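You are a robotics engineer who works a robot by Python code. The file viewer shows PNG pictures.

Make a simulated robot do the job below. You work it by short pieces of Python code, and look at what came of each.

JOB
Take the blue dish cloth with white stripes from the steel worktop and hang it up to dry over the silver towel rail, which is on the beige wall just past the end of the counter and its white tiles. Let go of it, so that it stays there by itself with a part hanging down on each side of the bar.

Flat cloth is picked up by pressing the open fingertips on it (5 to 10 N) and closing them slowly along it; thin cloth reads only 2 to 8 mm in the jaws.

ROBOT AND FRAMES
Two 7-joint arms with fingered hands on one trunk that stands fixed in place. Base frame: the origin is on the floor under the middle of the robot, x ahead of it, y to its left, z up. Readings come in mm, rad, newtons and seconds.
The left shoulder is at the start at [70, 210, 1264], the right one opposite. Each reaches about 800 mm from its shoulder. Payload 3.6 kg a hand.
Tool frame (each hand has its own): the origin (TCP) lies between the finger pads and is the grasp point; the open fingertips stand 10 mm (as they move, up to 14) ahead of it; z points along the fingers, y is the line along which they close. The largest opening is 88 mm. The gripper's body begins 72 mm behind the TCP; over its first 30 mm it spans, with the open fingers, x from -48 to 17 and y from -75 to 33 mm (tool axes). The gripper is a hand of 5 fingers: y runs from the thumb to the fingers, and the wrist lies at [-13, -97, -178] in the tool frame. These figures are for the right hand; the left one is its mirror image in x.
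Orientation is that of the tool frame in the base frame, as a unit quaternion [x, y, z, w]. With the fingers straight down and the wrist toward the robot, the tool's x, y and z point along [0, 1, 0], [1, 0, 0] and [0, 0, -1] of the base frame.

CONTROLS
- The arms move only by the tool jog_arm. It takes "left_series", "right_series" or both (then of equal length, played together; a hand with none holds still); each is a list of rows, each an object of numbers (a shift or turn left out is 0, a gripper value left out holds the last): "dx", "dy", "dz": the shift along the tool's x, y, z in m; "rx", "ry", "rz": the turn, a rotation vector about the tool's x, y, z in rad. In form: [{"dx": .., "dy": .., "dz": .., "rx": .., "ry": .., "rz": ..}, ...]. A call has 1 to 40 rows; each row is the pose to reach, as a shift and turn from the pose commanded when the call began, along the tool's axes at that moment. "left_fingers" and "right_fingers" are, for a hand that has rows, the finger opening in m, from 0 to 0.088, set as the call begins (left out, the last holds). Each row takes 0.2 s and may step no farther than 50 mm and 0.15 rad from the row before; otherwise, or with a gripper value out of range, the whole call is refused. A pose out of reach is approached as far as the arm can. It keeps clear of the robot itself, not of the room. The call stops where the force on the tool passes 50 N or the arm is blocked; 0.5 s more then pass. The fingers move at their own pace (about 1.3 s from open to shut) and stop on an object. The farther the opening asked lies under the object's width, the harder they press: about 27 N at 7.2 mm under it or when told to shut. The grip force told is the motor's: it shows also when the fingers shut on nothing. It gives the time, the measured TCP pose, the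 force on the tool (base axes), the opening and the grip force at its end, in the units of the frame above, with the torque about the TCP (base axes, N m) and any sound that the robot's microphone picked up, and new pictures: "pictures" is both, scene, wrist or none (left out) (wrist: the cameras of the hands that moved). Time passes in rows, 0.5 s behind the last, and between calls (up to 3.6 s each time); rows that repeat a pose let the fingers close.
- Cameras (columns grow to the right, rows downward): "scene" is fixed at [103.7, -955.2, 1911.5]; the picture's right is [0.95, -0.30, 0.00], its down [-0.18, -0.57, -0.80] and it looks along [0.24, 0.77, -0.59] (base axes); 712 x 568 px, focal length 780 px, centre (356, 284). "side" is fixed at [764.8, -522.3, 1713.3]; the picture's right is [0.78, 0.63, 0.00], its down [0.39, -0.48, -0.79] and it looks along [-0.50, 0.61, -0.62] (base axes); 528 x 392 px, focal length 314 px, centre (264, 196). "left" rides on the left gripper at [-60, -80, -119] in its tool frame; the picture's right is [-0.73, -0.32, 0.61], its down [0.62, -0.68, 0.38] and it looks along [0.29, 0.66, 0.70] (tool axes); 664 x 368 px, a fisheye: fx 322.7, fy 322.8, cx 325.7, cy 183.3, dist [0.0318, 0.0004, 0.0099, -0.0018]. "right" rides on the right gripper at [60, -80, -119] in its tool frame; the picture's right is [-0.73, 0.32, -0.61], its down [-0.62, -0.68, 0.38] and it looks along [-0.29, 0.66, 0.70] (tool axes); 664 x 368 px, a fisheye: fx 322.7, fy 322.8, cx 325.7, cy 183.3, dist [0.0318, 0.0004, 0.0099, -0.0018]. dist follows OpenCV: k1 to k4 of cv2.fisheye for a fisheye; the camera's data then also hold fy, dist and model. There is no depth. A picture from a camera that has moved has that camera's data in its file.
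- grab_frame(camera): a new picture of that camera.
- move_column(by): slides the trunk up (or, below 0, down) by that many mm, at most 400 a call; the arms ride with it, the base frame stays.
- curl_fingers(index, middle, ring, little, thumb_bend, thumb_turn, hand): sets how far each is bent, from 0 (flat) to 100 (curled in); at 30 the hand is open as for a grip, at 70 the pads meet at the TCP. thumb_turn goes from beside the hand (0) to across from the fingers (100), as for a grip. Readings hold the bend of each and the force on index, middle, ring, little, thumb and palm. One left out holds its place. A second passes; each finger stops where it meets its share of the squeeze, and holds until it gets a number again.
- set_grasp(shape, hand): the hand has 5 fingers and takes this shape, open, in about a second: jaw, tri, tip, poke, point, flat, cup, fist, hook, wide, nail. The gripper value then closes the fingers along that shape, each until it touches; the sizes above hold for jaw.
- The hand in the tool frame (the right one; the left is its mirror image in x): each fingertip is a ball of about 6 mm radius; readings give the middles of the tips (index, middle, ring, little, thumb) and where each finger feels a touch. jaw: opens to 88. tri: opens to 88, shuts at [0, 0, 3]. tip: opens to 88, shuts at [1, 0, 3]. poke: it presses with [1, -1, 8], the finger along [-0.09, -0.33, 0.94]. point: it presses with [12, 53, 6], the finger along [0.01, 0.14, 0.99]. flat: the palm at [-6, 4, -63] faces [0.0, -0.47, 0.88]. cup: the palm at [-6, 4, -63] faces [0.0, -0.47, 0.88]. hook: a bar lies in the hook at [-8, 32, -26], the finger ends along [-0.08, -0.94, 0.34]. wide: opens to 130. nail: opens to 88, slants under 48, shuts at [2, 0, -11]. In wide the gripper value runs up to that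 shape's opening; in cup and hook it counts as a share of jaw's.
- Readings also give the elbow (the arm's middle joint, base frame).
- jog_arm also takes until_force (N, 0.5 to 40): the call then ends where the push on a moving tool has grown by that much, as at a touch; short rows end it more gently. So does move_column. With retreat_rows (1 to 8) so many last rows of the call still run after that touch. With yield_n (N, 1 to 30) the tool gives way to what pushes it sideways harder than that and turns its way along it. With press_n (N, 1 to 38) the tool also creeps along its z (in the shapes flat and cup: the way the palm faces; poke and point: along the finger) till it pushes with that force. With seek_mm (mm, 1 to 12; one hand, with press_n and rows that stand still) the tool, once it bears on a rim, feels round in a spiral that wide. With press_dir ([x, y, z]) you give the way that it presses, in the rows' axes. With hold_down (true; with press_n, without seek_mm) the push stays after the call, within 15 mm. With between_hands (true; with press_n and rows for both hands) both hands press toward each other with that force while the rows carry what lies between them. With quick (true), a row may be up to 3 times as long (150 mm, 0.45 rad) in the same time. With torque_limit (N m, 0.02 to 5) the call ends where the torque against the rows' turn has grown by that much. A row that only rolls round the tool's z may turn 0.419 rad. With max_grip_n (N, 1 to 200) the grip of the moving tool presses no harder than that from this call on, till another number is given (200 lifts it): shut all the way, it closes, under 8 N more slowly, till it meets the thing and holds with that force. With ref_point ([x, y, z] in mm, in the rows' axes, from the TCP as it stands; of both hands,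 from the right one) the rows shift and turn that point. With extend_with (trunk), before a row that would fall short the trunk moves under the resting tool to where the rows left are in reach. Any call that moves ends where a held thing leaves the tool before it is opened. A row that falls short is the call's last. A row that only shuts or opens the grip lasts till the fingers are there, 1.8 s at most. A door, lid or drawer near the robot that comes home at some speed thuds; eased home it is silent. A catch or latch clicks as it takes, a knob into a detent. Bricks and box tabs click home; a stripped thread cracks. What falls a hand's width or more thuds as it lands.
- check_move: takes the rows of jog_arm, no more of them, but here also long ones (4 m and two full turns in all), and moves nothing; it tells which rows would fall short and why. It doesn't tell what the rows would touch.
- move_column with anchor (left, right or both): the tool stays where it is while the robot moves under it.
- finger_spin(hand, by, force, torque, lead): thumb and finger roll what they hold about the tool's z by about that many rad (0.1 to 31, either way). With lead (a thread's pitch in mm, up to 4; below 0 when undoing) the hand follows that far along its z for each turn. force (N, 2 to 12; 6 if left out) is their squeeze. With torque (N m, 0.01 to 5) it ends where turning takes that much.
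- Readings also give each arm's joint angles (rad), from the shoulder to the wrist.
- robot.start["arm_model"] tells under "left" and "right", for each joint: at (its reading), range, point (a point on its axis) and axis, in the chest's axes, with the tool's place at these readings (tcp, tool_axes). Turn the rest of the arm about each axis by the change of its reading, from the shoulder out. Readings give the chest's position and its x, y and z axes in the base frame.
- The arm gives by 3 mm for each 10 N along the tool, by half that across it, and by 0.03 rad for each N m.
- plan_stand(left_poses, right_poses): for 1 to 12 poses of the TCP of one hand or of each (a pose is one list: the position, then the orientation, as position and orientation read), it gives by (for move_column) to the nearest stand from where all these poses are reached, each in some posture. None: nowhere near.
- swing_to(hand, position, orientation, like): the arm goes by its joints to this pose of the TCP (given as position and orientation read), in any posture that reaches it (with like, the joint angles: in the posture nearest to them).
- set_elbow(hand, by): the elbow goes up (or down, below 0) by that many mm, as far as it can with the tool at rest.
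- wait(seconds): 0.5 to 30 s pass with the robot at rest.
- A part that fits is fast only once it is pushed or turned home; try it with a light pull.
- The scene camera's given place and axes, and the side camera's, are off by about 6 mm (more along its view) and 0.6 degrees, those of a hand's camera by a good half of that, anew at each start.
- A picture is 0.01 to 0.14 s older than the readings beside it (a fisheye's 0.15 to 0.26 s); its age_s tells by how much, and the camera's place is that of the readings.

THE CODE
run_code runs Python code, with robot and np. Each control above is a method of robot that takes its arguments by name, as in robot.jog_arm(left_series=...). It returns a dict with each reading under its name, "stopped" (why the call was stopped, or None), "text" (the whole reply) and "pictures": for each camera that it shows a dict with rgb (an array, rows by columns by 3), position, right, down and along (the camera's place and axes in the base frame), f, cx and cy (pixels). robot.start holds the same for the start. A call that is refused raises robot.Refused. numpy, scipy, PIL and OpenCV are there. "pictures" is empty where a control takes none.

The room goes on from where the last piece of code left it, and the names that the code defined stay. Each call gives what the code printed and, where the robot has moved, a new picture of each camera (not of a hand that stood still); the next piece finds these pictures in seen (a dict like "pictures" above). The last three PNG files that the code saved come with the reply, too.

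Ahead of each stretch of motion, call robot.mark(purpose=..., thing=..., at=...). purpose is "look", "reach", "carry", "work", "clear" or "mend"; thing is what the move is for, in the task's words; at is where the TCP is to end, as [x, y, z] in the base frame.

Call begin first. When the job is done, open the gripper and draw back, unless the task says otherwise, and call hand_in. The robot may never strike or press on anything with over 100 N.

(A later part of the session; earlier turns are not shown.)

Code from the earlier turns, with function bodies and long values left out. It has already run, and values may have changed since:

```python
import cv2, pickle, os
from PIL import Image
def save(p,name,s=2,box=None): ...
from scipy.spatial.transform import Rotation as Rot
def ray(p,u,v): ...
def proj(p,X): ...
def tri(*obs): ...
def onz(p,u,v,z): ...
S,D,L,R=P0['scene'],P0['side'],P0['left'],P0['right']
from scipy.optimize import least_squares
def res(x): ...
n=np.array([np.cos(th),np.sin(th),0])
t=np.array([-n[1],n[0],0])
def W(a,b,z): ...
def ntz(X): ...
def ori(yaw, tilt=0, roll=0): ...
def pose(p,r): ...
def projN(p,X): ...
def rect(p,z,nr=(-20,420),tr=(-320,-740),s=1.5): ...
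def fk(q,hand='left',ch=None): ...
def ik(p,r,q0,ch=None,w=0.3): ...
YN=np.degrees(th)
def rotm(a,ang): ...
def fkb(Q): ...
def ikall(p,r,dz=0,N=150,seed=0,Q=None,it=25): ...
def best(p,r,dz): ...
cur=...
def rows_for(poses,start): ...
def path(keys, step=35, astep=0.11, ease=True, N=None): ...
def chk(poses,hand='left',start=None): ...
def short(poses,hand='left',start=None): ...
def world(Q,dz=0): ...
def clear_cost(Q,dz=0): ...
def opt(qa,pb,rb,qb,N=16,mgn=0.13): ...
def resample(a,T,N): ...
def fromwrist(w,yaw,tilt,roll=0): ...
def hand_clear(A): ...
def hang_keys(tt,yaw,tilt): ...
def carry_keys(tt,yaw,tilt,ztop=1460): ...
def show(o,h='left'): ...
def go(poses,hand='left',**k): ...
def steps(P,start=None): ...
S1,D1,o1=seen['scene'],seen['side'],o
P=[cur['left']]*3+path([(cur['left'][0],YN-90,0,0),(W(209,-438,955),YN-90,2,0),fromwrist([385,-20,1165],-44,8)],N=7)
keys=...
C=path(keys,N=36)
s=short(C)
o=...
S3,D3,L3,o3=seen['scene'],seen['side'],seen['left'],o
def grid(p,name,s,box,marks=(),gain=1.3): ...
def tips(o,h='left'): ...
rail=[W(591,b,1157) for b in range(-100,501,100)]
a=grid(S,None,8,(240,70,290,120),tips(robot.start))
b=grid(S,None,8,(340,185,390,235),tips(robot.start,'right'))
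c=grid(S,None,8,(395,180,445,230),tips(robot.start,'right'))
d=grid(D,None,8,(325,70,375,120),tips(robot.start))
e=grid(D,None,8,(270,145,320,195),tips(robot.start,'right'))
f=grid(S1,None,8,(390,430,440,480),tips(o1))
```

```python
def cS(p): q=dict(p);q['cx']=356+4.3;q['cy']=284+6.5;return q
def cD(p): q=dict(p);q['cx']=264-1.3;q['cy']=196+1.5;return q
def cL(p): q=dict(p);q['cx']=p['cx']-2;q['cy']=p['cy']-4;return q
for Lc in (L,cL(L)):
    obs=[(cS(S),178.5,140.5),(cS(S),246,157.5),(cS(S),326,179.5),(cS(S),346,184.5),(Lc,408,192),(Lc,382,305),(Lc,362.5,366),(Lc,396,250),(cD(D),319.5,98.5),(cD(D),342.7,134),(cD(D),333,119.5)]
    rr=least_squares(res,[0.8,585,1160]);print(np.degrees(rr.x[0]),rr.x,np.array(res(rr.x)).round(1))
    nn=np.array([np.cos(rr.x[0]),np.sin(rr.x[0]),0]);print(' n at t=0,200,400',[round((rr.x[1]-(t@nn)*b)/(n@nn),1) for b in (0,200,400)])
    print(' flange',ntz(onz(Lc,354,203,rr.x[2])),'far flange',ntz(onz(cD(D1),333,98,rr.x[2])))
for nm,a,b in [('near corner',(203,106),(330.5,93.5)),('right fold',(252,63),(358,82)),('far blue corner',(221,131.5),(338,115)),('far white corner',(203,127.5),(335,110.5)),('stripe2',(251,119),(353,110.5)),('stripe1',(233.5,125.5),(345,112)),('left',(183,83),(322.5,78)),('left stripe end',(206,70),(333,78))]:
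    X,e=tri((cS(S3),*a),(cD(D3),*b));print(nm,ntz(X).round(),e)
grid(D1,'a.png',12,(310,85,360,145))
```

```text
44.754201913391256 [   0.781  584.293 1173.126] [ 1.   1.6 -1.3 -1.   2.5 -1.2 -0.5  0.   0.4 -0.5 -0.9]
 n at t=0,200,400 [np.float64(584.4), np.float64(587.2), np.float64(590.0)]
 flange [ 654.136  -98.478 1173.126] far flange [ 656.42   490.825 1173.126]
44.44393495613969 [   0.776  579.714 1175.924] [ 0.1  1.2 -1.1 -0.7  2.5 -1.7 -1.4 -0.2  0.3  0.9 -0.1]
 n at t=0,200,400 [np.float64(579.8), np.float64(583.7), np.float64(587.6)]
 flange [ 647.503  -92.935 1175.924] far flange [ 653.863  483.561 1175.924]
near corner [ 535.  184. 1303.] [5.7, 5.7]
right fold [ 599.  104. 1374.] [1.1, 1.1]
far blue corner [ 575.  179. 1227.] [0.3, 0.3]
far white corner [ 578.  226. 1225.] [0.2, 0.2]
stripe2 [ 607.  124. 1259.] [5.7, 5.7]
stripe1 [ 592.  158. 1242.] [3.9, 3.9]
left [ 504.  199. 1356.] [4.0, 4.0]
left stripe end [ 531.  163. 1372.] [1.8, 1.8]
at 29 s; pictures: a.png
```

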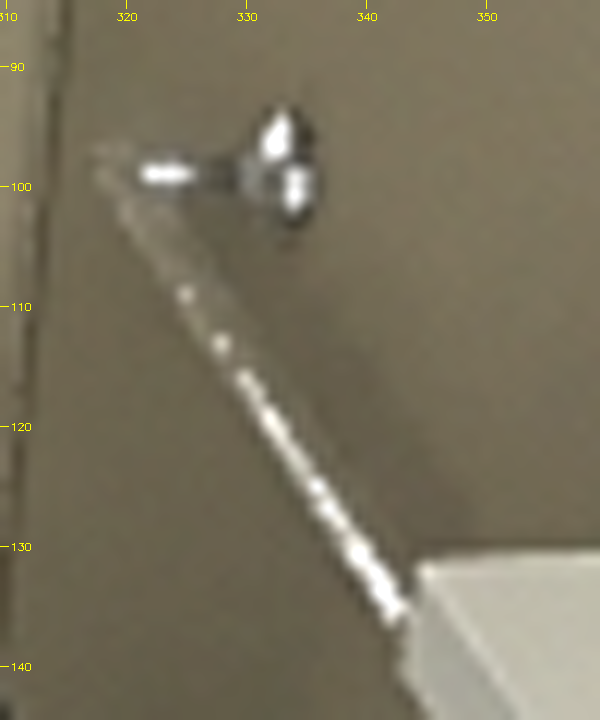

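```python
print('chest corner',tri((cS(S3),180,283),(cD(D3),167,142)))
print('chest low corner side ray at y=-100',[ (lambda o,d:o+d*(yy-o[1])/d[1])(*ray(cD(D3),184,201)).round() for yy in (-130,-80)])
P=path([(cur['left'][0],38,45,0),(W(615,185,1478),42,47,0)],N=6)
s=short(P);print(steps(P),s,hand_clear(P))
if 'every row' in s: o=go(P)
S4,D4=seen['scene'],seen['side']
```

```text
chest corner (array([ 126.438, -120.38 , 1332.337]), [1.3, 1.3])
chest low corner side ray at y=-100 [array([ 166., -130., 1168.]), array([  89.,  -80., 1098.])]
(np.float64(11.3), 0.019) every row is in reach (650, 284, 389)
stopped None t 32.2 ntz [ 616.7  182.  1477. ] F [-0.3, -0.5, -0.7] w 0.2 g 27.2 ff [0.0, 0.0, 0.1, 0.0, 0.0, 0.1]
 q [1.232, 2.196, -0.422, 2.047, 1.18, -1.134, 0.801] elbow [-79.8, 467.8, 1344.3] chest [1.8, 1.6, 1263.0] tips [[-5.5, 4.2, 4.7], [10.1, 2.9, 4.1], [22.3, -1.2, 0.5], [35.6, -0.2, -10.0], [1.9, -1.8, 1.9]]
at 32 s; pictures: scene, left, side
```

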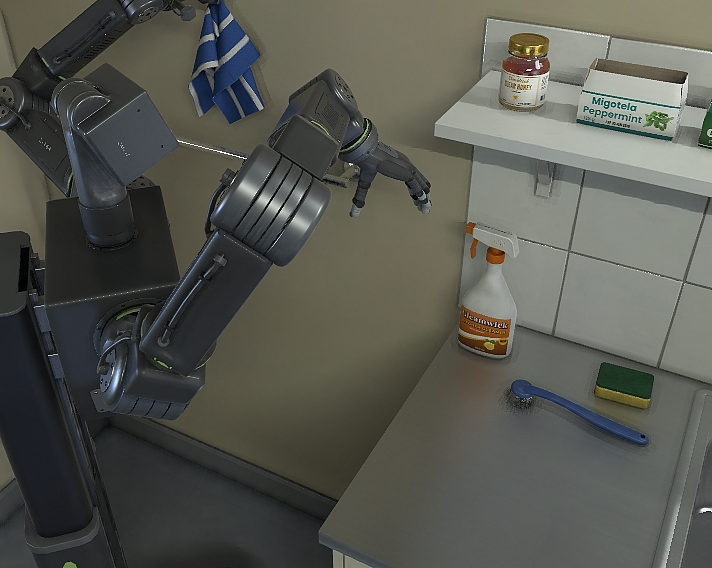

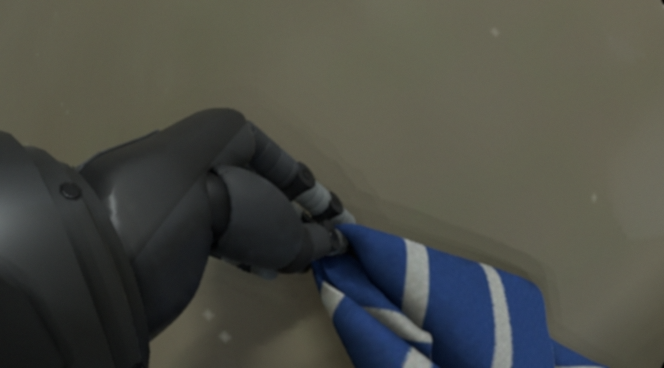

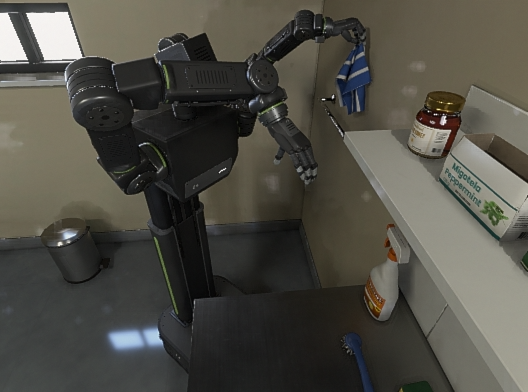

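```python
robot.mark(purpose='carry',thing='blue dish cloth with white stripes',at=[float(x) for x in W(616,183,1372)])
def sync(o):
    for h in ('left','right'): cur[h]=(np.array(o[h+'_position'],float),Rot.from_quat(o[h+'_orientation']))
o=robot.move_column(by=-105);show(o);sync(o)
def pic(c):
    r=robot.grab_frame(camera=c);return r['pictures'][c]
S5,D5=pic('scene'),pic('side')
rail=[W(586,b,1174) for b in range(-100,501,100)]
a=grid(cS(S5),None,5,(150,20,300,220),rail);b=grid(cD(D5),None,8,(305,45,395,170),rail)
Image.fromarray(np.hstack([a,b])).save('a.png')
```

```text
stopped None t 34.6 ntz [ 615.8  183.3 1372.3] F [-1.3, -1.0, 0.0] w 0.2 g 27.5 ff [0.0, 0.0, 0.0, 0.1, 0.1, 0.0]
 q [1.222, 2.206, -0.422, 2.046, 1.183, -1.122, 0.806] elbow [-83.9, 463.5, 1241.7] chest [1.1, 2.0, 1159.4] tips [[-5.5, 4.2, 4.7], [10.1, 2.9, 4.1], [22.3, -1.2, 0.5], [35.6, -0.2, -10.0], [1.9, -1.8, 1.9]]
at 35 s; pictures: scene, right, left, side, a.png
```

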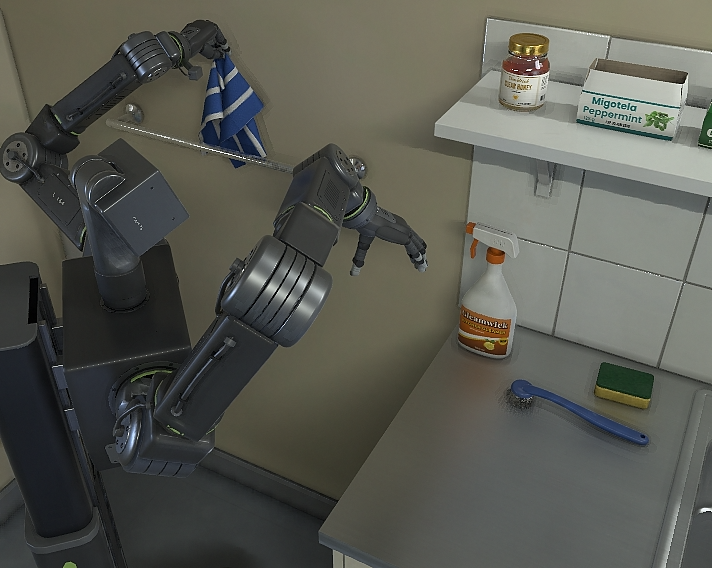

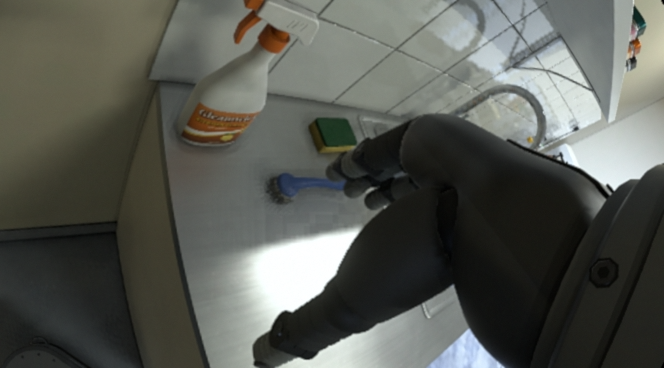

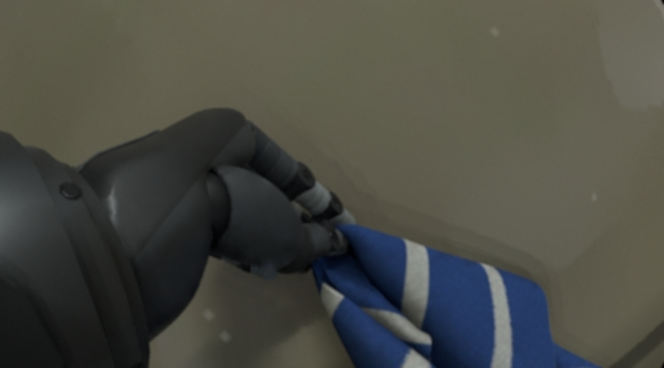

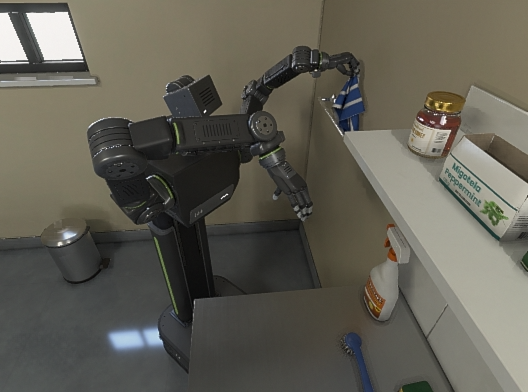

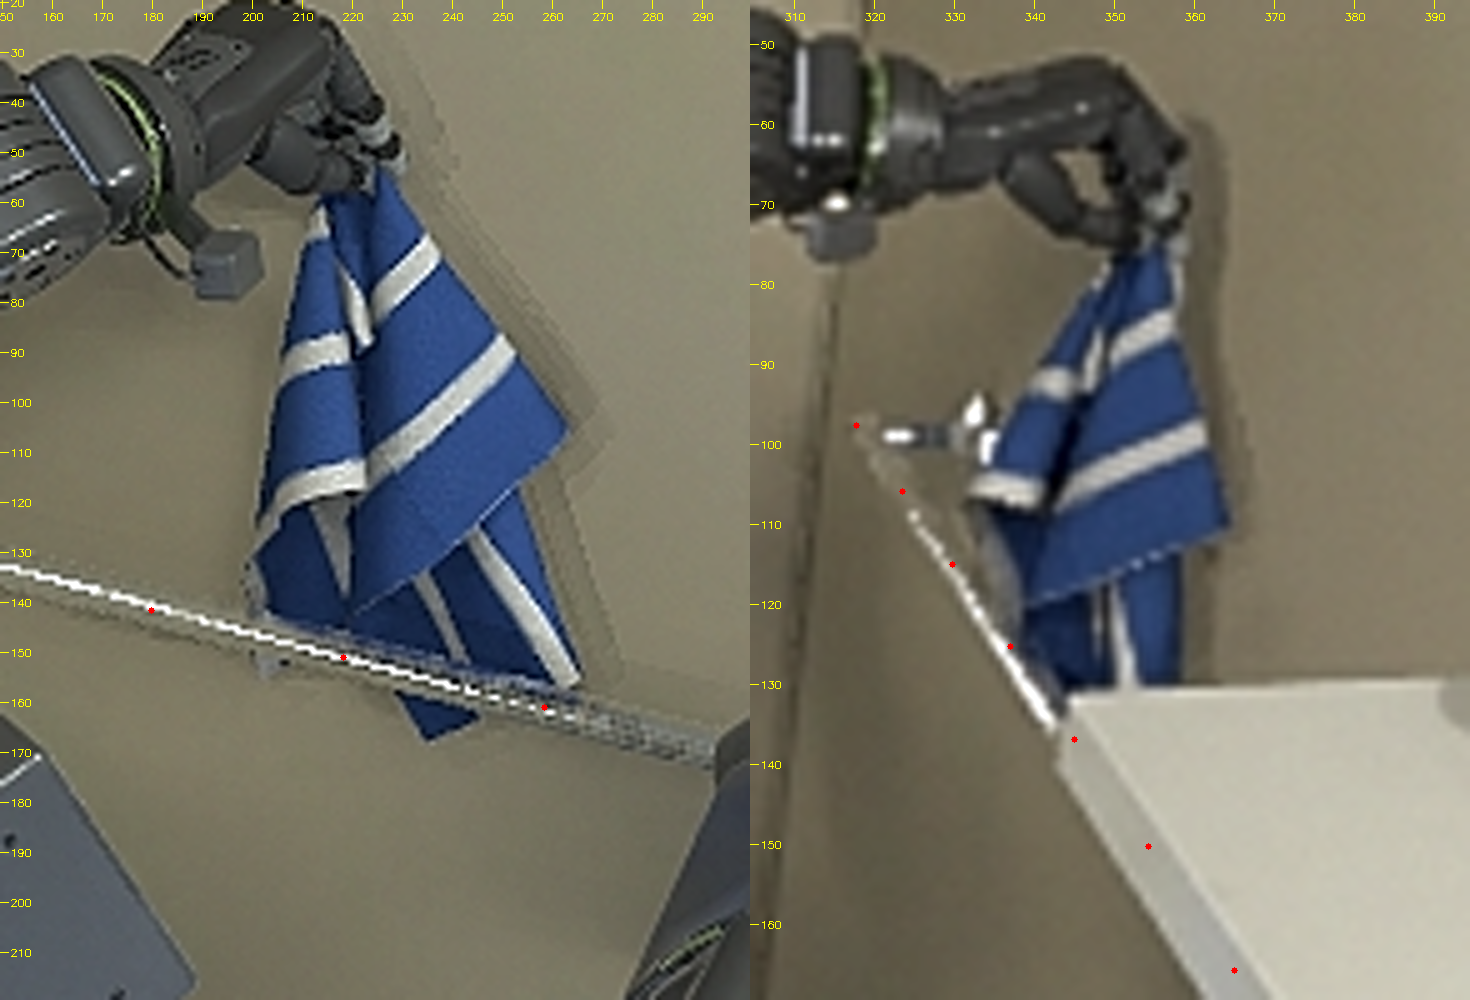

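```python
for nm,a,b in [('near corner',(220,143),(338.5,120)),('right fold',(263,106),(364,110)),('left',(201,126),(332,107)),('left stripe end',(222,115),(341,107))]:
    X,e=tri((cS(S5),*a),(cD(D5),*b));print(nm,ntz(X).round(),e)
for nn_ in (590,600,620,640):
    for uv in ((202.5,155),(235,168),(265,156)):
        oo,d=ray(cS(S5),*uv);X=oo+d*(nn_-oo@n)/(d@n);print(nn_,ntz(X).round(),'dist from pinch',np.linalg.norm(X-cur['left'][0]).round(),end=' ; ')
    print()
grid(cS(S5),'a.png',12,(185,100,275,180),gain=1.6)
```

```text
near corner [ 585.  192. 1197.] [2.5, 2.5]
right fold [ 647.  120. 1267.] [0.2, 0.2]
left [ 560.  216. 1241.] [2.8, 2.8]
left stripe end [ 581.  176. 1260.] [1.2, 1.2]
590 [ 590.  246. 1153.] dist from pinch 230.0 ; 590 [ 590.  164. 1141.] dist from pinch 233.0 ; 590 [ 590.   85. 1187.] dist from pinch 211.0 ; 
600 [ 600.  255. 1146.] dist from pinch 237.0 ; 600 [ 600.  172. 1135.] dist from pinch 238.0 ; 600 [ 600.   92. 1181.] dist from pinch 213.0 ; 
620 [ 620.  271. 1134.] dist from pinch 254.0 ; 620 [ 620.  187. 1122.] dist from pinch 251.0 ; 620 [ 620.  106. 1169.] dist from pinch 218.0 ; 
640 [ 640.  288. 1121.] dist from pinch 273.0 ; 640 [ 640.  202. 1109.] dist from pinch 265.0 ; 640 [ 640.  120. 1157.] dist from pinch 226.0 ;
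at 35 s; pictures: a.png
```

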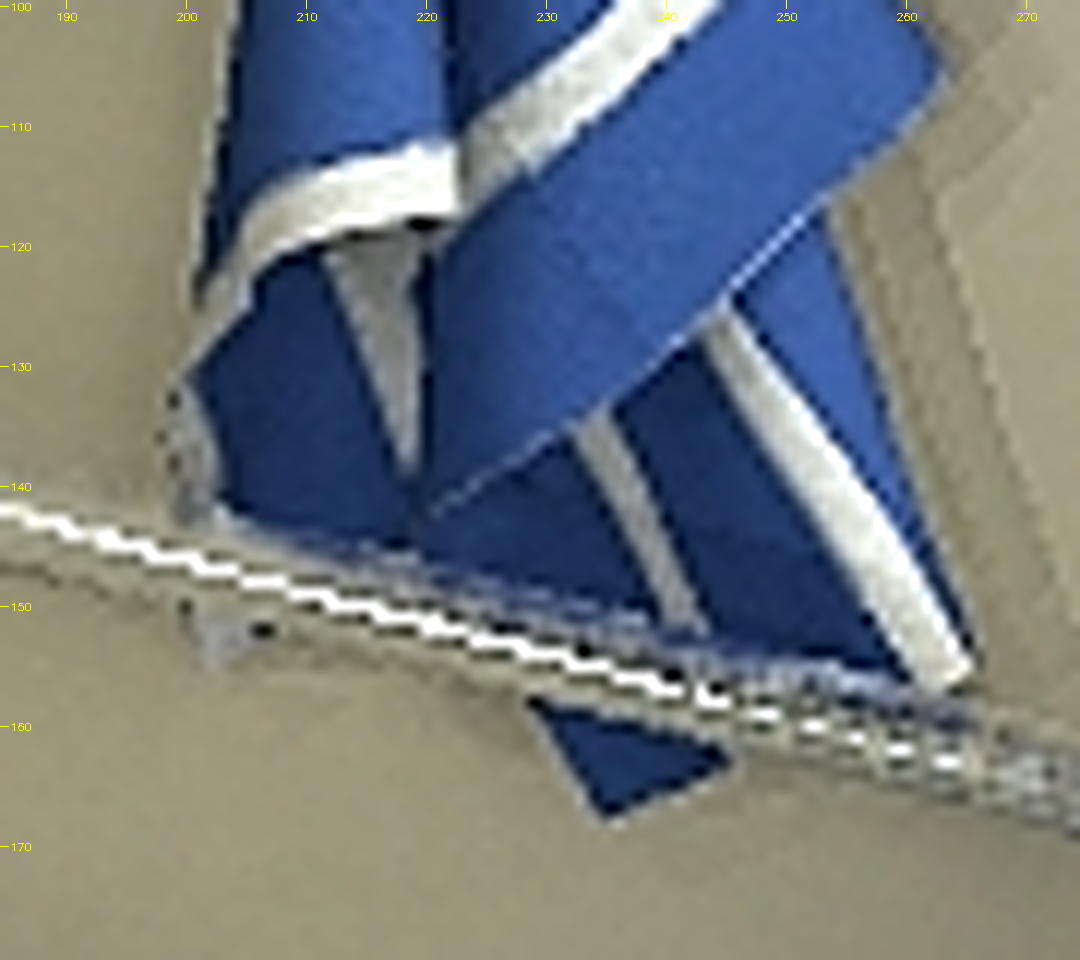

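```python
robot.mark(purpose='carry',thing='blue dish cloth with white stripes',at=[float(x) for x in W(584,183,1300)])
P=path([(cur['left'][0],42,47,0),(W(584,183,1364),42,45,0)],N=5)
s=short(P);print(steps(P),s)
if 'every row' in s:
    o=go(P)
    o=robot.move_column(by=-62);show(o);sync(o)
S6,D6=pic('scene'),pic('side')
a=grid(cS(S6),None,5,(150,40,300,240),rail,1.5);b=grid(cD(D6),None,8,(305,55,395,180),rail,1.5)
Image.fromarray(np.hstack([a,b])).save('a.png')
```

```text
(np.float64(10.3), 0.011) every row is in reach
stopped None t 36.4 ntz [ 585.7  182.3 1362.9] F [0.8, 0.6, -0.7] w 0.2 g 27.3 ff [0.0, 0.0, 0.1, 0.0, 0.0, 0.0]
 q [1.281, 2.264, -0.419, 2.128, 1.26, -1.175, 0.819] elbow [-97.4, 452.6, 1235.9] chest [1.1, 2.1, 1159.4] tips [[-5.5, 4.2, 4.7], [10.1, 2.9, 4.1], [22.3, -1.2, 0.5], [35.6, -0.2, -10.0], [1.9, -1.8, 1.9]]
stopped None t 37.8 ntz [ 584.5  183.3 1302.7] F [0.6, 0.9, -0.1] w 0.2 g 27.0 ff [0.1, 0.0, 0.0, 0.0, 0.0, 0.1]
 q [1.278, 2.264, -0.414, 2.126, 1.264, -1.176, 0.817] elbow [-101.3, 453.1, 1178.4] chest [2.1, 1.4, 1096.2] tips [[-5.5, 4.2, 4.7], [10.1, 2.9, 4.1], [22.3, -1.2, 0.5], [35.6, -0.2, -10.0], [1.9, -1.8, 1.9]]
at 38 s; pictures: scene, right, left, side, a.png
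```

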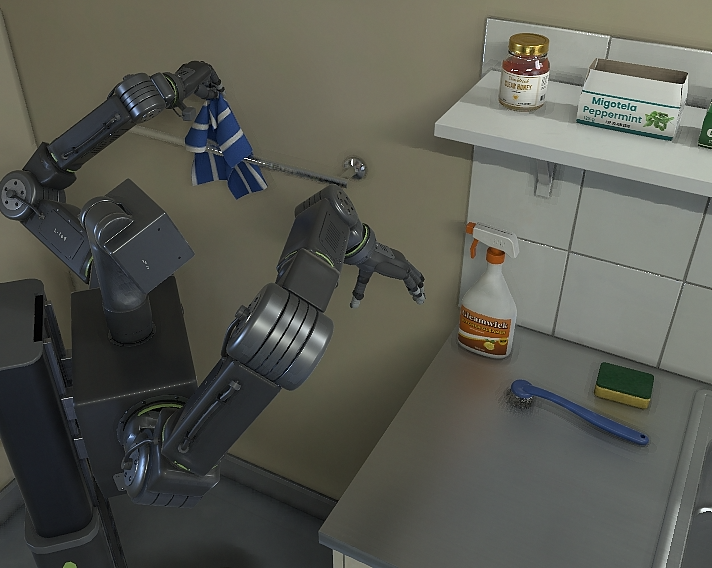

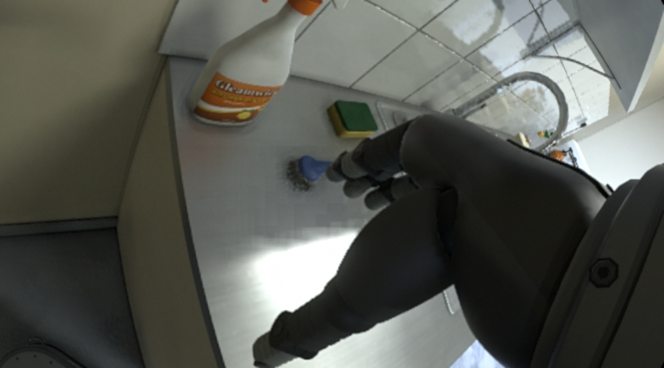

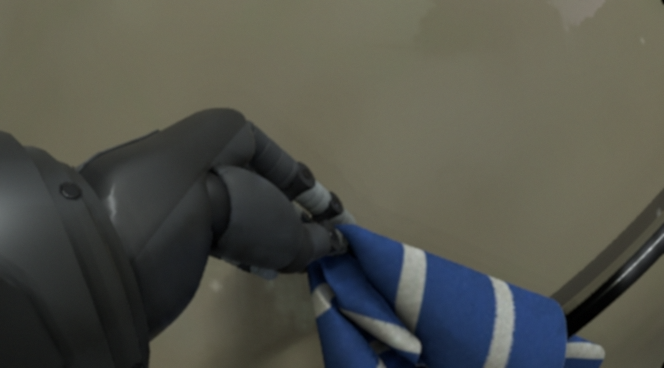

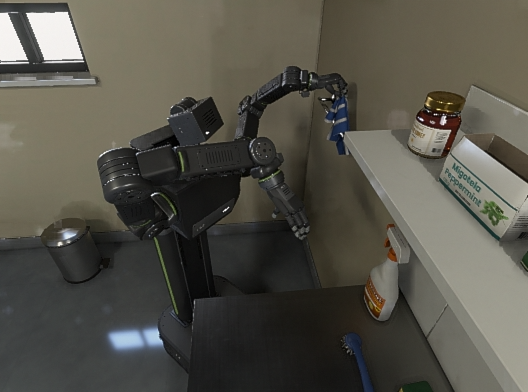

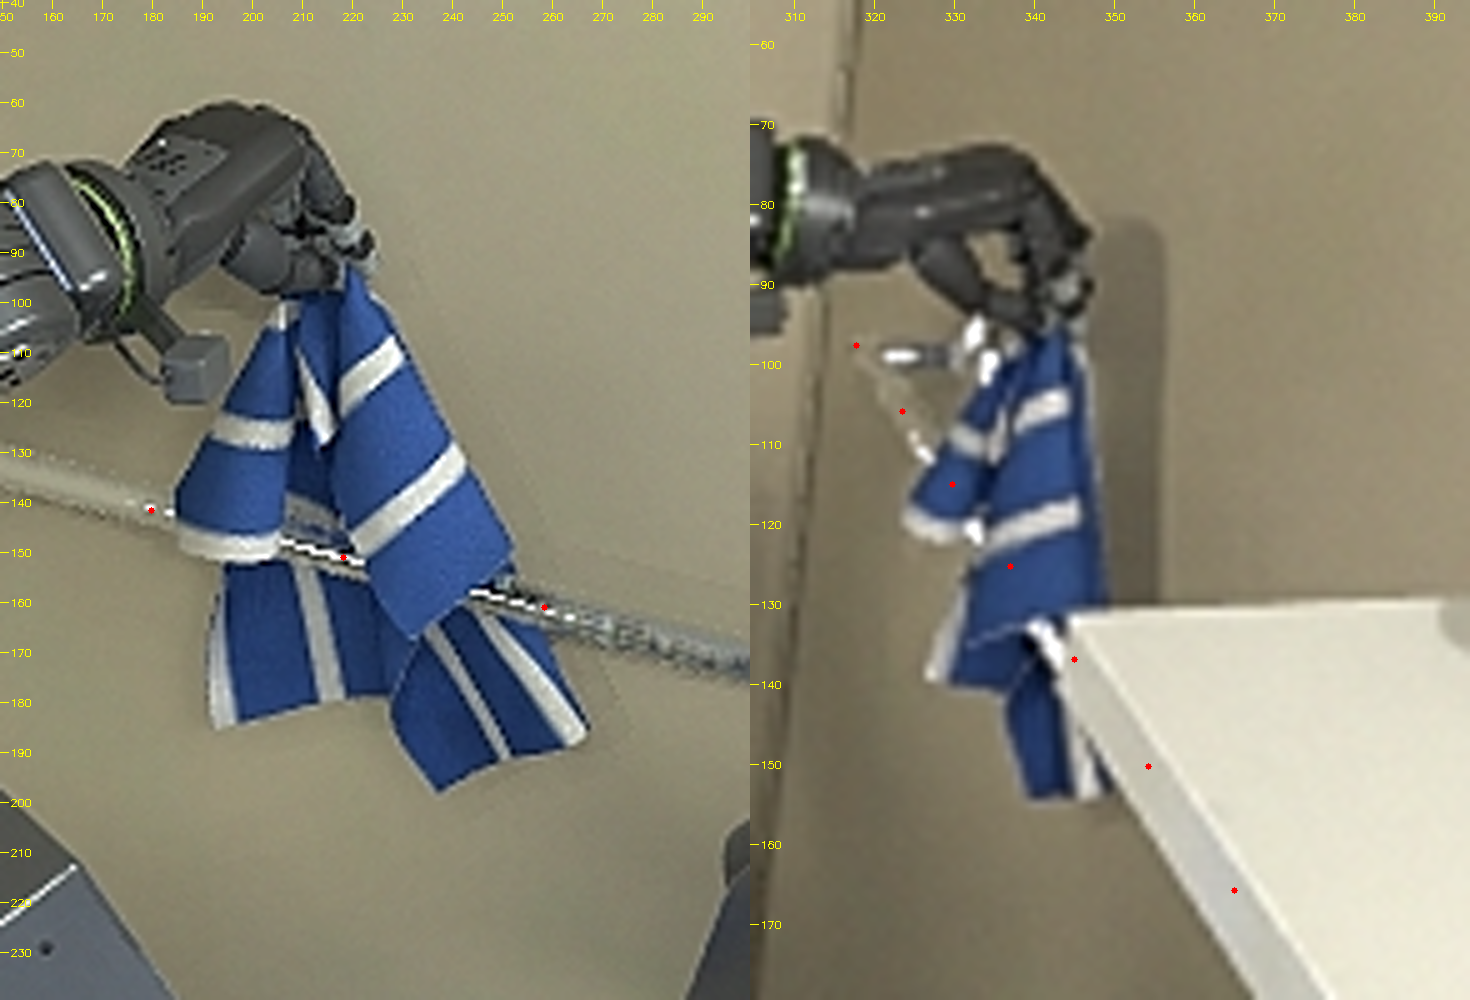

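```python
arc=[(cur['left'][0],42,45,0),(W(550,186,1290),39,42,0),(W(516,190,1264),35,38,0),(W(496,194,1232),32,35,0)]
P=path(arc,step=16)
back=path([(W(496,194,1232),32,35,0),(W(470,200,1226),29,30,0),(W(410,225,1240),22,22,0)],N=5,ease=False)
s=short(P+back);print(steps(P),s,len(P))
if 'every row' in s:
    robot.mark(purpose='carry',thing='blue dish cloth with white stripes',at=[float(x) for x in W(496,194,1112)])
    o=go(P)
    S7,D7=pic('scene'),pic('side')
    o=robot.move_column(by=-120);show(o);sync(o)
    S8,D8=pic('scene'),pic('side')
    for nm,s_,d_ in (('a.png',S7,D7),('b.png',S8,D8)):
        a=grid(cS(s_),None,5,(140,70,290,270),rail,1.5);b=grid(cD(d_),None,8,(285,70,375,195),rail,1.5)
        Image.fromarray(np.hstack([a,b])).save(nm)
```

```text
(np.float64(14.7), 0.034) left hand would fall short: row 14, 15 (row 14: joint 2, 6 at its end (1 is at the shoulder); short by 3.0 mm and 0.0 rad; the last pose is in reach with the trunk moved by 100.0 mm; with extend_with the robot looks for a place from which the rows are in reach) 10
at 39 s; pictures: scene, side
```

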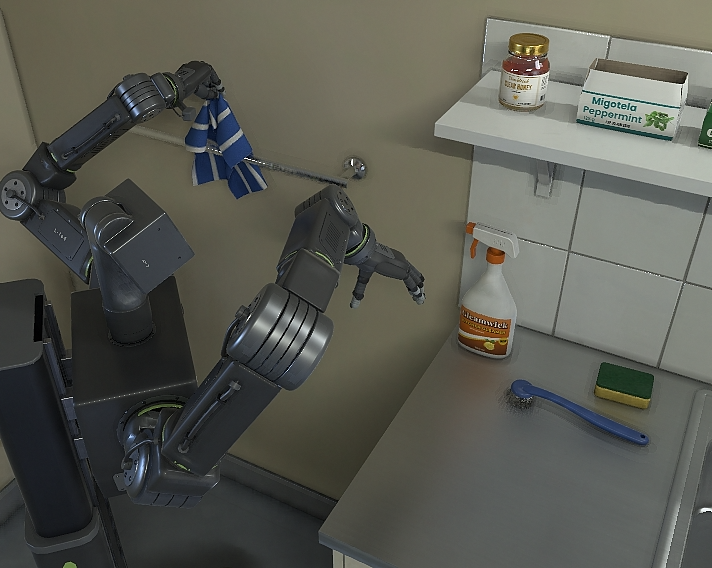

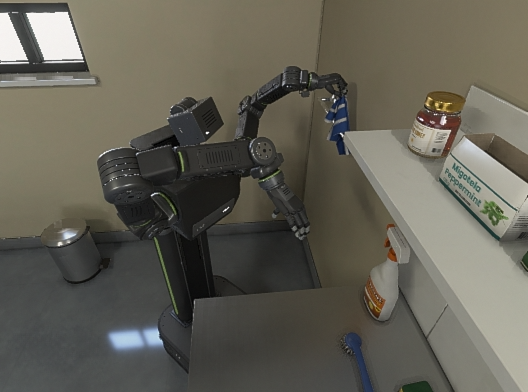

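```python
okb=[]
for end in [(W(430,170,1260),10,25,0),(W(420,150,1280),0,20,0),(W(430,190,1280),15,25,0),(W(430,130,1250),5,20,0),(W(410,130,1290),5,20,0)]:
    back=path([(W(496,194,1232),32,35,0),(W(465,190,1236),25,31,0),end],N=6,ease=False)
    s=short(P+back);print(ntz(end[0]).round(),end[1:],s[:140])
    if 'every row' in s: okb.append(end)
if okb:
    robot.mark(purpose='carry',thing='blue dish cloth with white stripes',at=[float(x) for x in W(496,194,1112)])
    o=go(P)
    S7,D7=pic('scene'),pic('side')
    a=grid(cS(S7),None,5,(140,70,290,270),rail,1.5);b=grid(cD(D7),None,8,(285,70,375,195),rail,1.5)
    Image.fromarray(np.hstack([a,b])).save('a.png')
```

```text
[ 430.  170. 1260.] (10, 25, 0) every row is in reach
[ 420.  150. 1280.] (0, 20, 0) every row is in reach
[ 430.  190. 1280.] (15, 25, 0) every row is in reach
[ 430.  130. 1250.] (5, 20, 0) every row is in reach
[ 410.  130. 1290.] (5, 20, 0) every row is in reach
stopped None t 41.5 ntz [ 495.6  193.  1230.8] F [-0.4, -0.7, -0.8] w 0.2 g 27.4 ff [0.0, 0.0, 0.1, 0.0, 0.0, 0.1]
 q [1.634, 2.429, -0.557, 2.309, 1.658, -1.26, 0.564] elbow [-151.0, 420.4, 1107.0] chest [1.6, 1.1, 1096.5] tips [[-5.5, 4.2, 4.7], [10.1, 2.9, 4.1], [22.3, -1.2, 0.5], [35.6, -0.2, -10.0], [1.9, -1.8, 1.9]]
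at 42 s; pictures: scene, left, side, a.png
```

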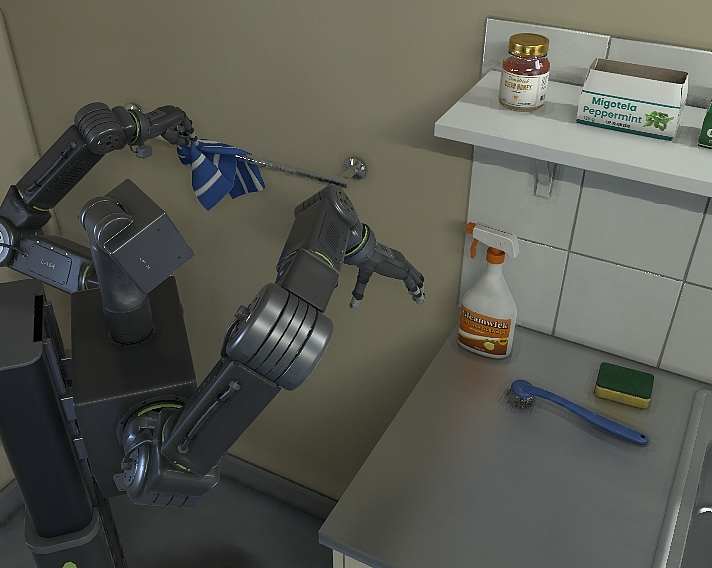

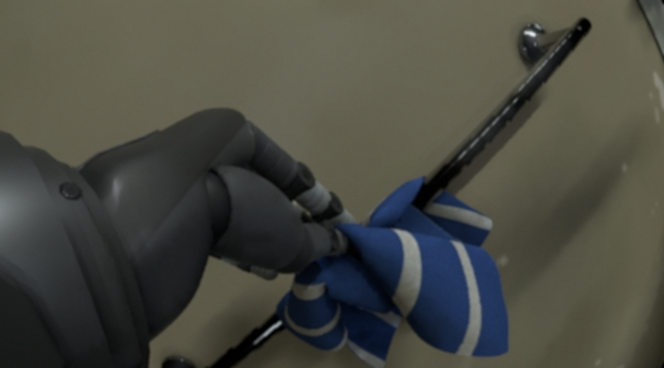

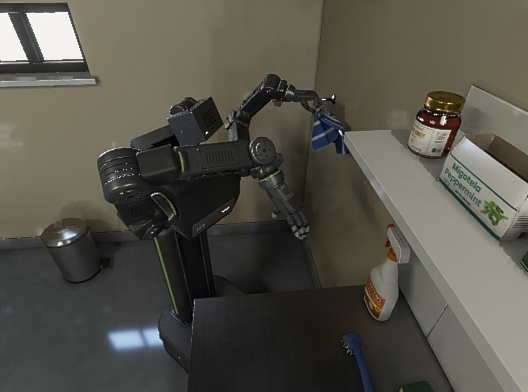

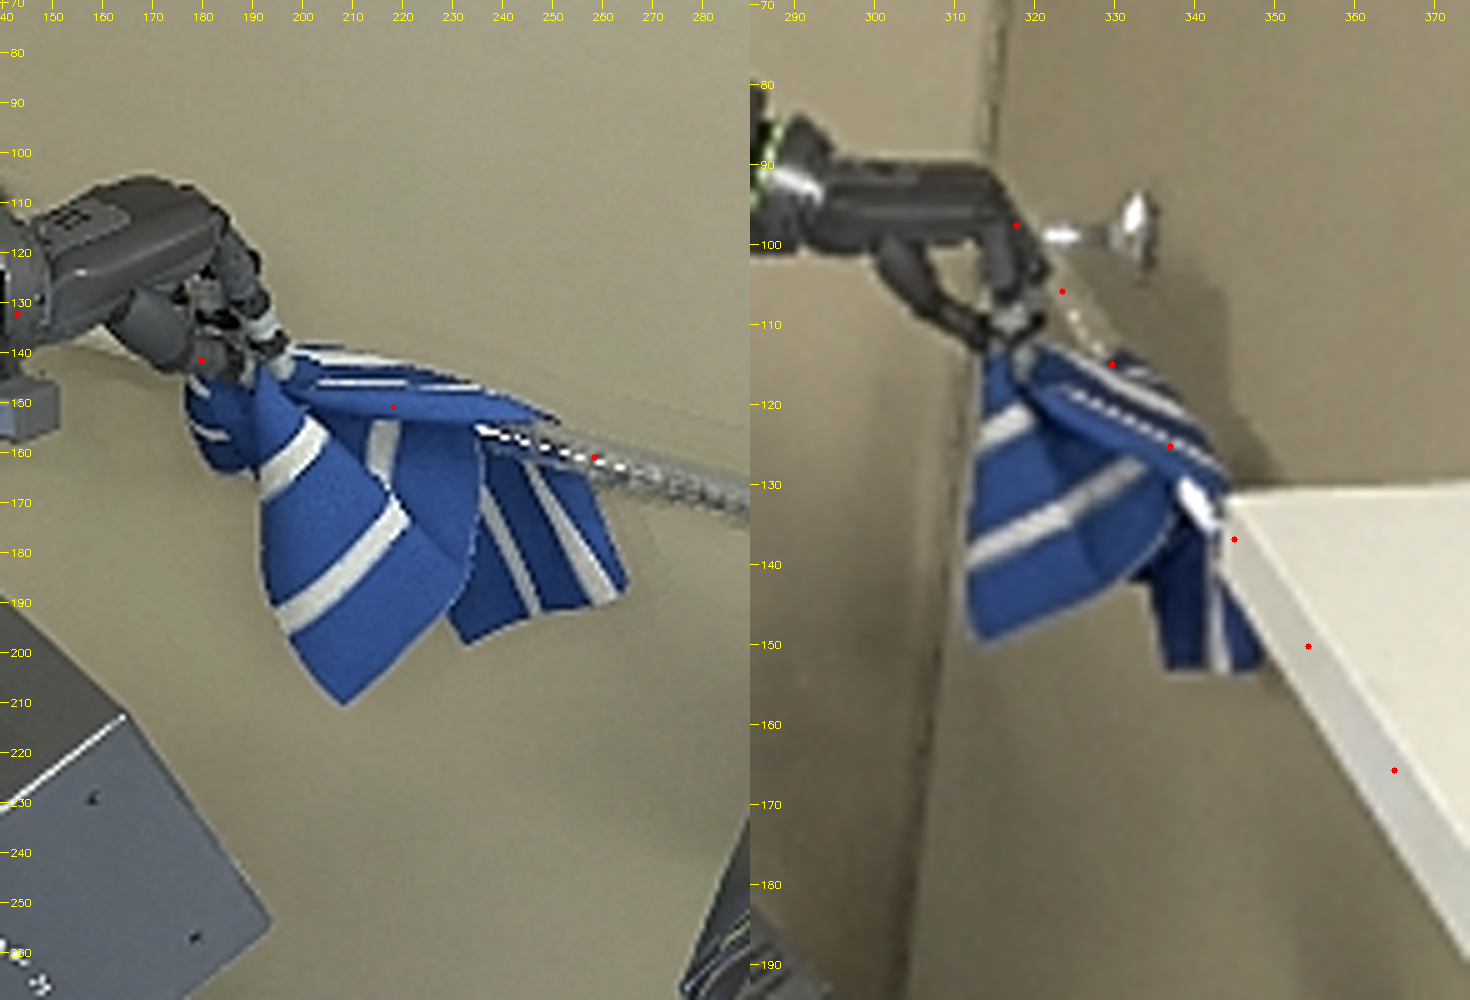

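```python
P=path([(cur['left'][0],32,35,0),(W(514,193,1216),32,34,0)],N=3,ease=False)
s=short(P);print(steps(P),s)
if 'every row' in s:
    robot.mark(purpose='carry',thing='blue dish cloth with white stripes',at=[float(x) for x in W(514,193,1114)])
    o=go(P)
    o=robot.move_column(by=-102);show(o);sync(o)
    S8,D8=pic('scene'),pic('side')
    a=grid(cS(S8),None,5,(140,90,290,290),rail,1.5);b=grid(cD(D8),None,8,(285,80,375,205),rail,1.5)
    Image.fromarray(np.hstack([a,b])).save('a.png')
```

```text
(np.float64(8.0), 0.006) every row is in reach
stopped None t 43.3 ntz [ 514.2  190.9 1213.6] F [-0.2, -0.9, -0.2] w 0.2 g 27.0 ff [0.0, 0.0, 0.0, 0.0, 0.0, 0.1]
 q [1.644, 2.417, -0.649, 2.32, 1.597, -1.22, 0.567] elbow [-150.8, 426.5, 1104.5] chest [1.7, 1.3, 1096.5] tips [[-5.5, 4.2, 4.7], [10.1, 2.9, 4.1], [22.3, -1.2, 0.5], [35.6, -0.2, -10.0], [1.9, -1.8, 1.9]]
stopped None t 45.2 ntz [ 514.5  192.9 1113.2] F [-0.1, -0.5, -0.4] w 0.2 g 27.2 ff [0.1, 0.0, 0.0, 0.0, 0.1, 0.0]
 q [1.639, 2.423, -0.646, 2.316, 1.6, -1.215, 0.565] elbow [-150.2, 425.1, 1003.7] chest [-0.3, 1.5, 995.9] tips [[-5.5, 4.2, 4.7], [10.1, 2.9, 4.1], [22.3, -1.2, 0.5], [35.6, -0.2, -10.0], [1.9, -1.8, 1.9]]
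at 46 s; pictures: scene, right, left, side, a.png
```

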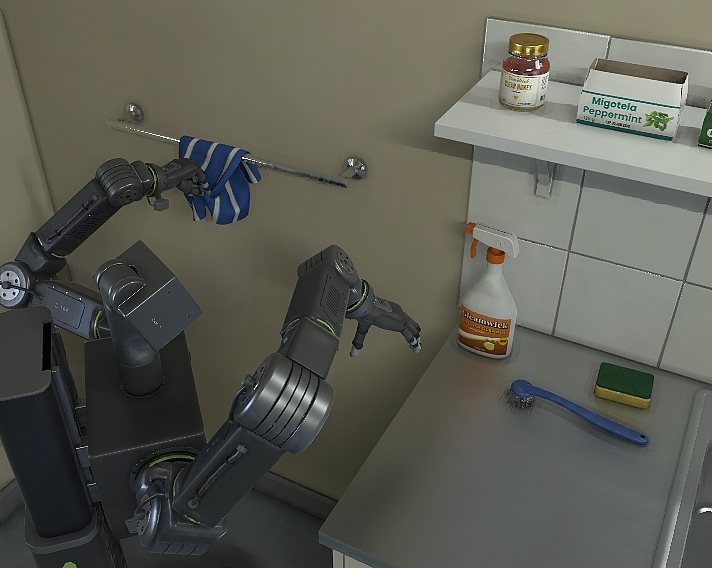

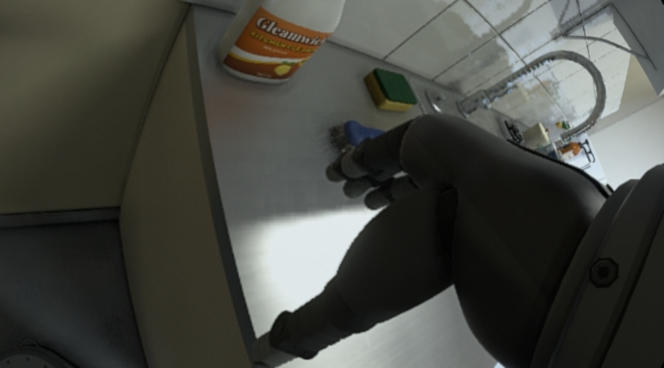

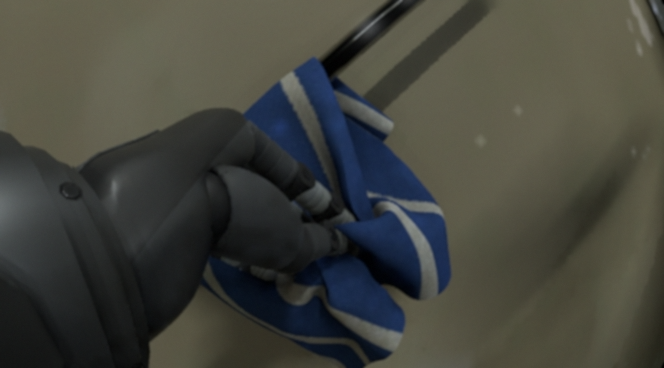

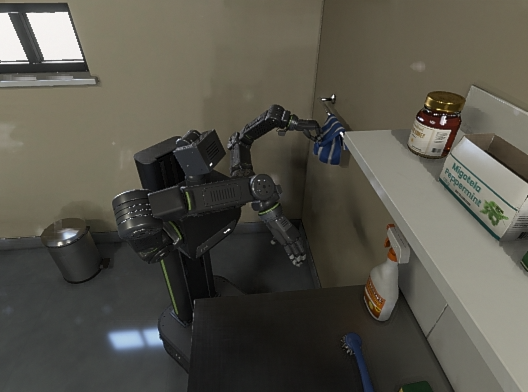

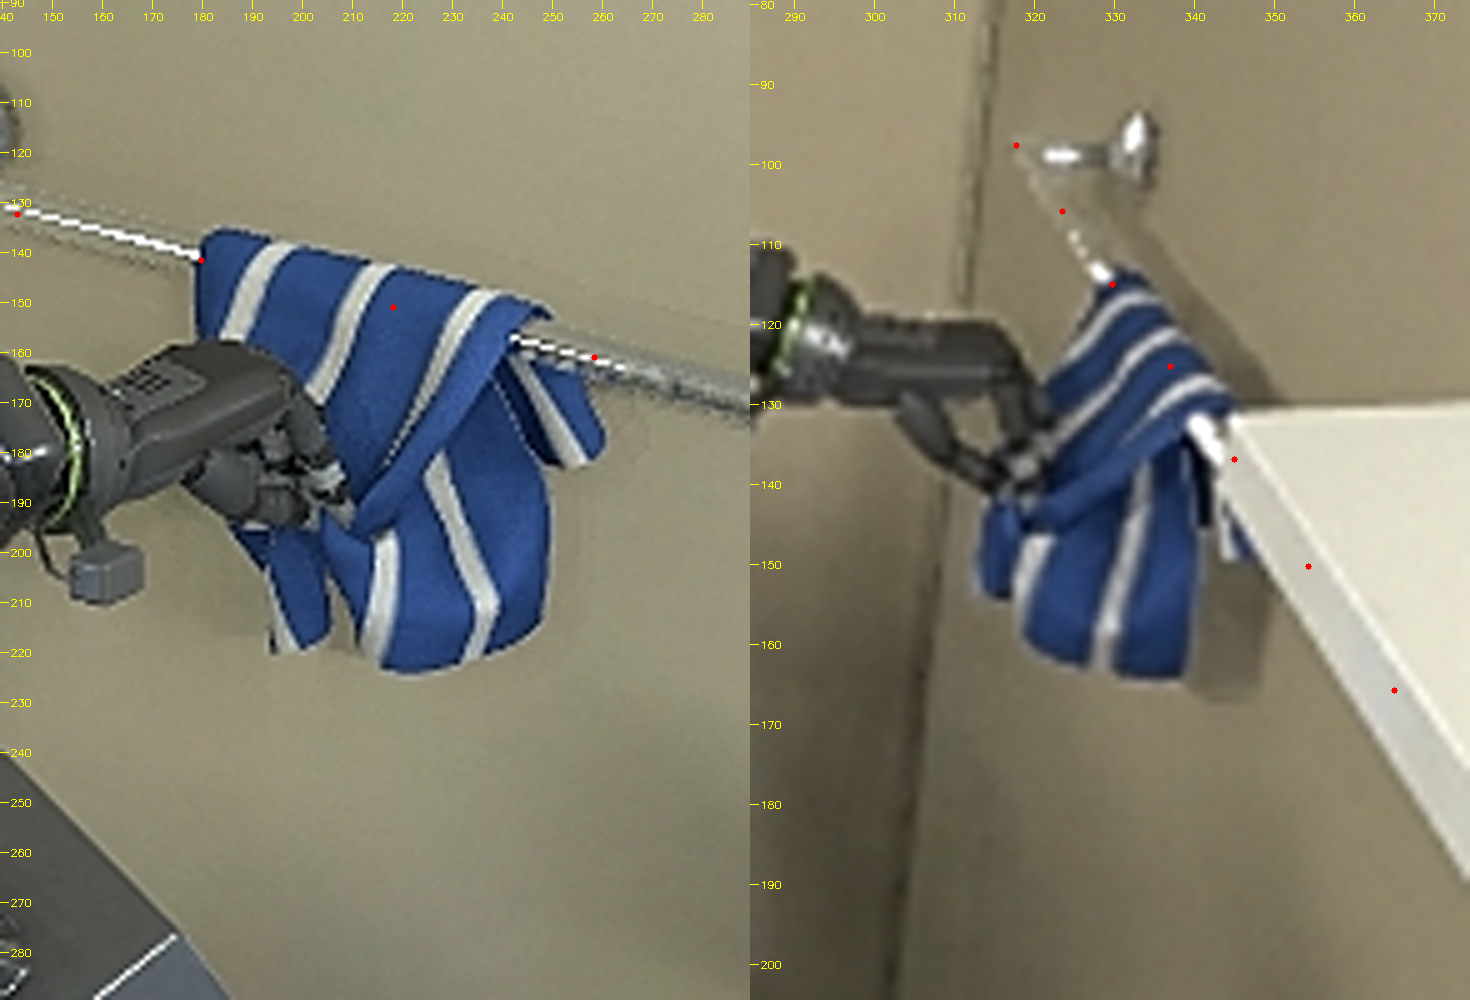

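```python
print('back flap edge',ntz(tri((cS(S8),256,182),(cD(D8),345,149))[0]).round())
robot.mark(purpose='clear',thing='blue dish cloth with white stripes',at=[float(x) for x in W(420,150,1175)])
o=go([cur['left']]*6,left_fingers=0.055)
S9,D9=pic('scene'),pic('side')
a=grid(cS(S9),None,5,(140,90,290,290),rail,1.5);b=grid(cD(D9),None,8,(285,80,375,205),rail,1.5)
Image.fromarray(np.hstack([a,b])).save('a.png')
```

```text
back flap edge [ 604.  123. 1110.]
stopped None t 48.2 ntz [ 514.6  193.  1112.8] F [-0.2, -0.1, 0.0] w 54.8 g 0.1 ff [0.0, 0.0, 0.0, 0.0, 0.0, 0.0]
 q [1.639, 2.423, -0.648, 2.316, 1.6, -1.215, 0.564] elbow [-150.2, 425.1, 1003.7] chest [-0.2, 1.6, 995.9] tips [[-5.2, 33.6, 3.7], [8.4, 32.7, 3.2], [22.5, 33.9, -0.1], [35.9, 34.9, -10.1], [0.5, -33.4, 1.8]]
at 49 s; pictures: scene, left, side, a.png
```

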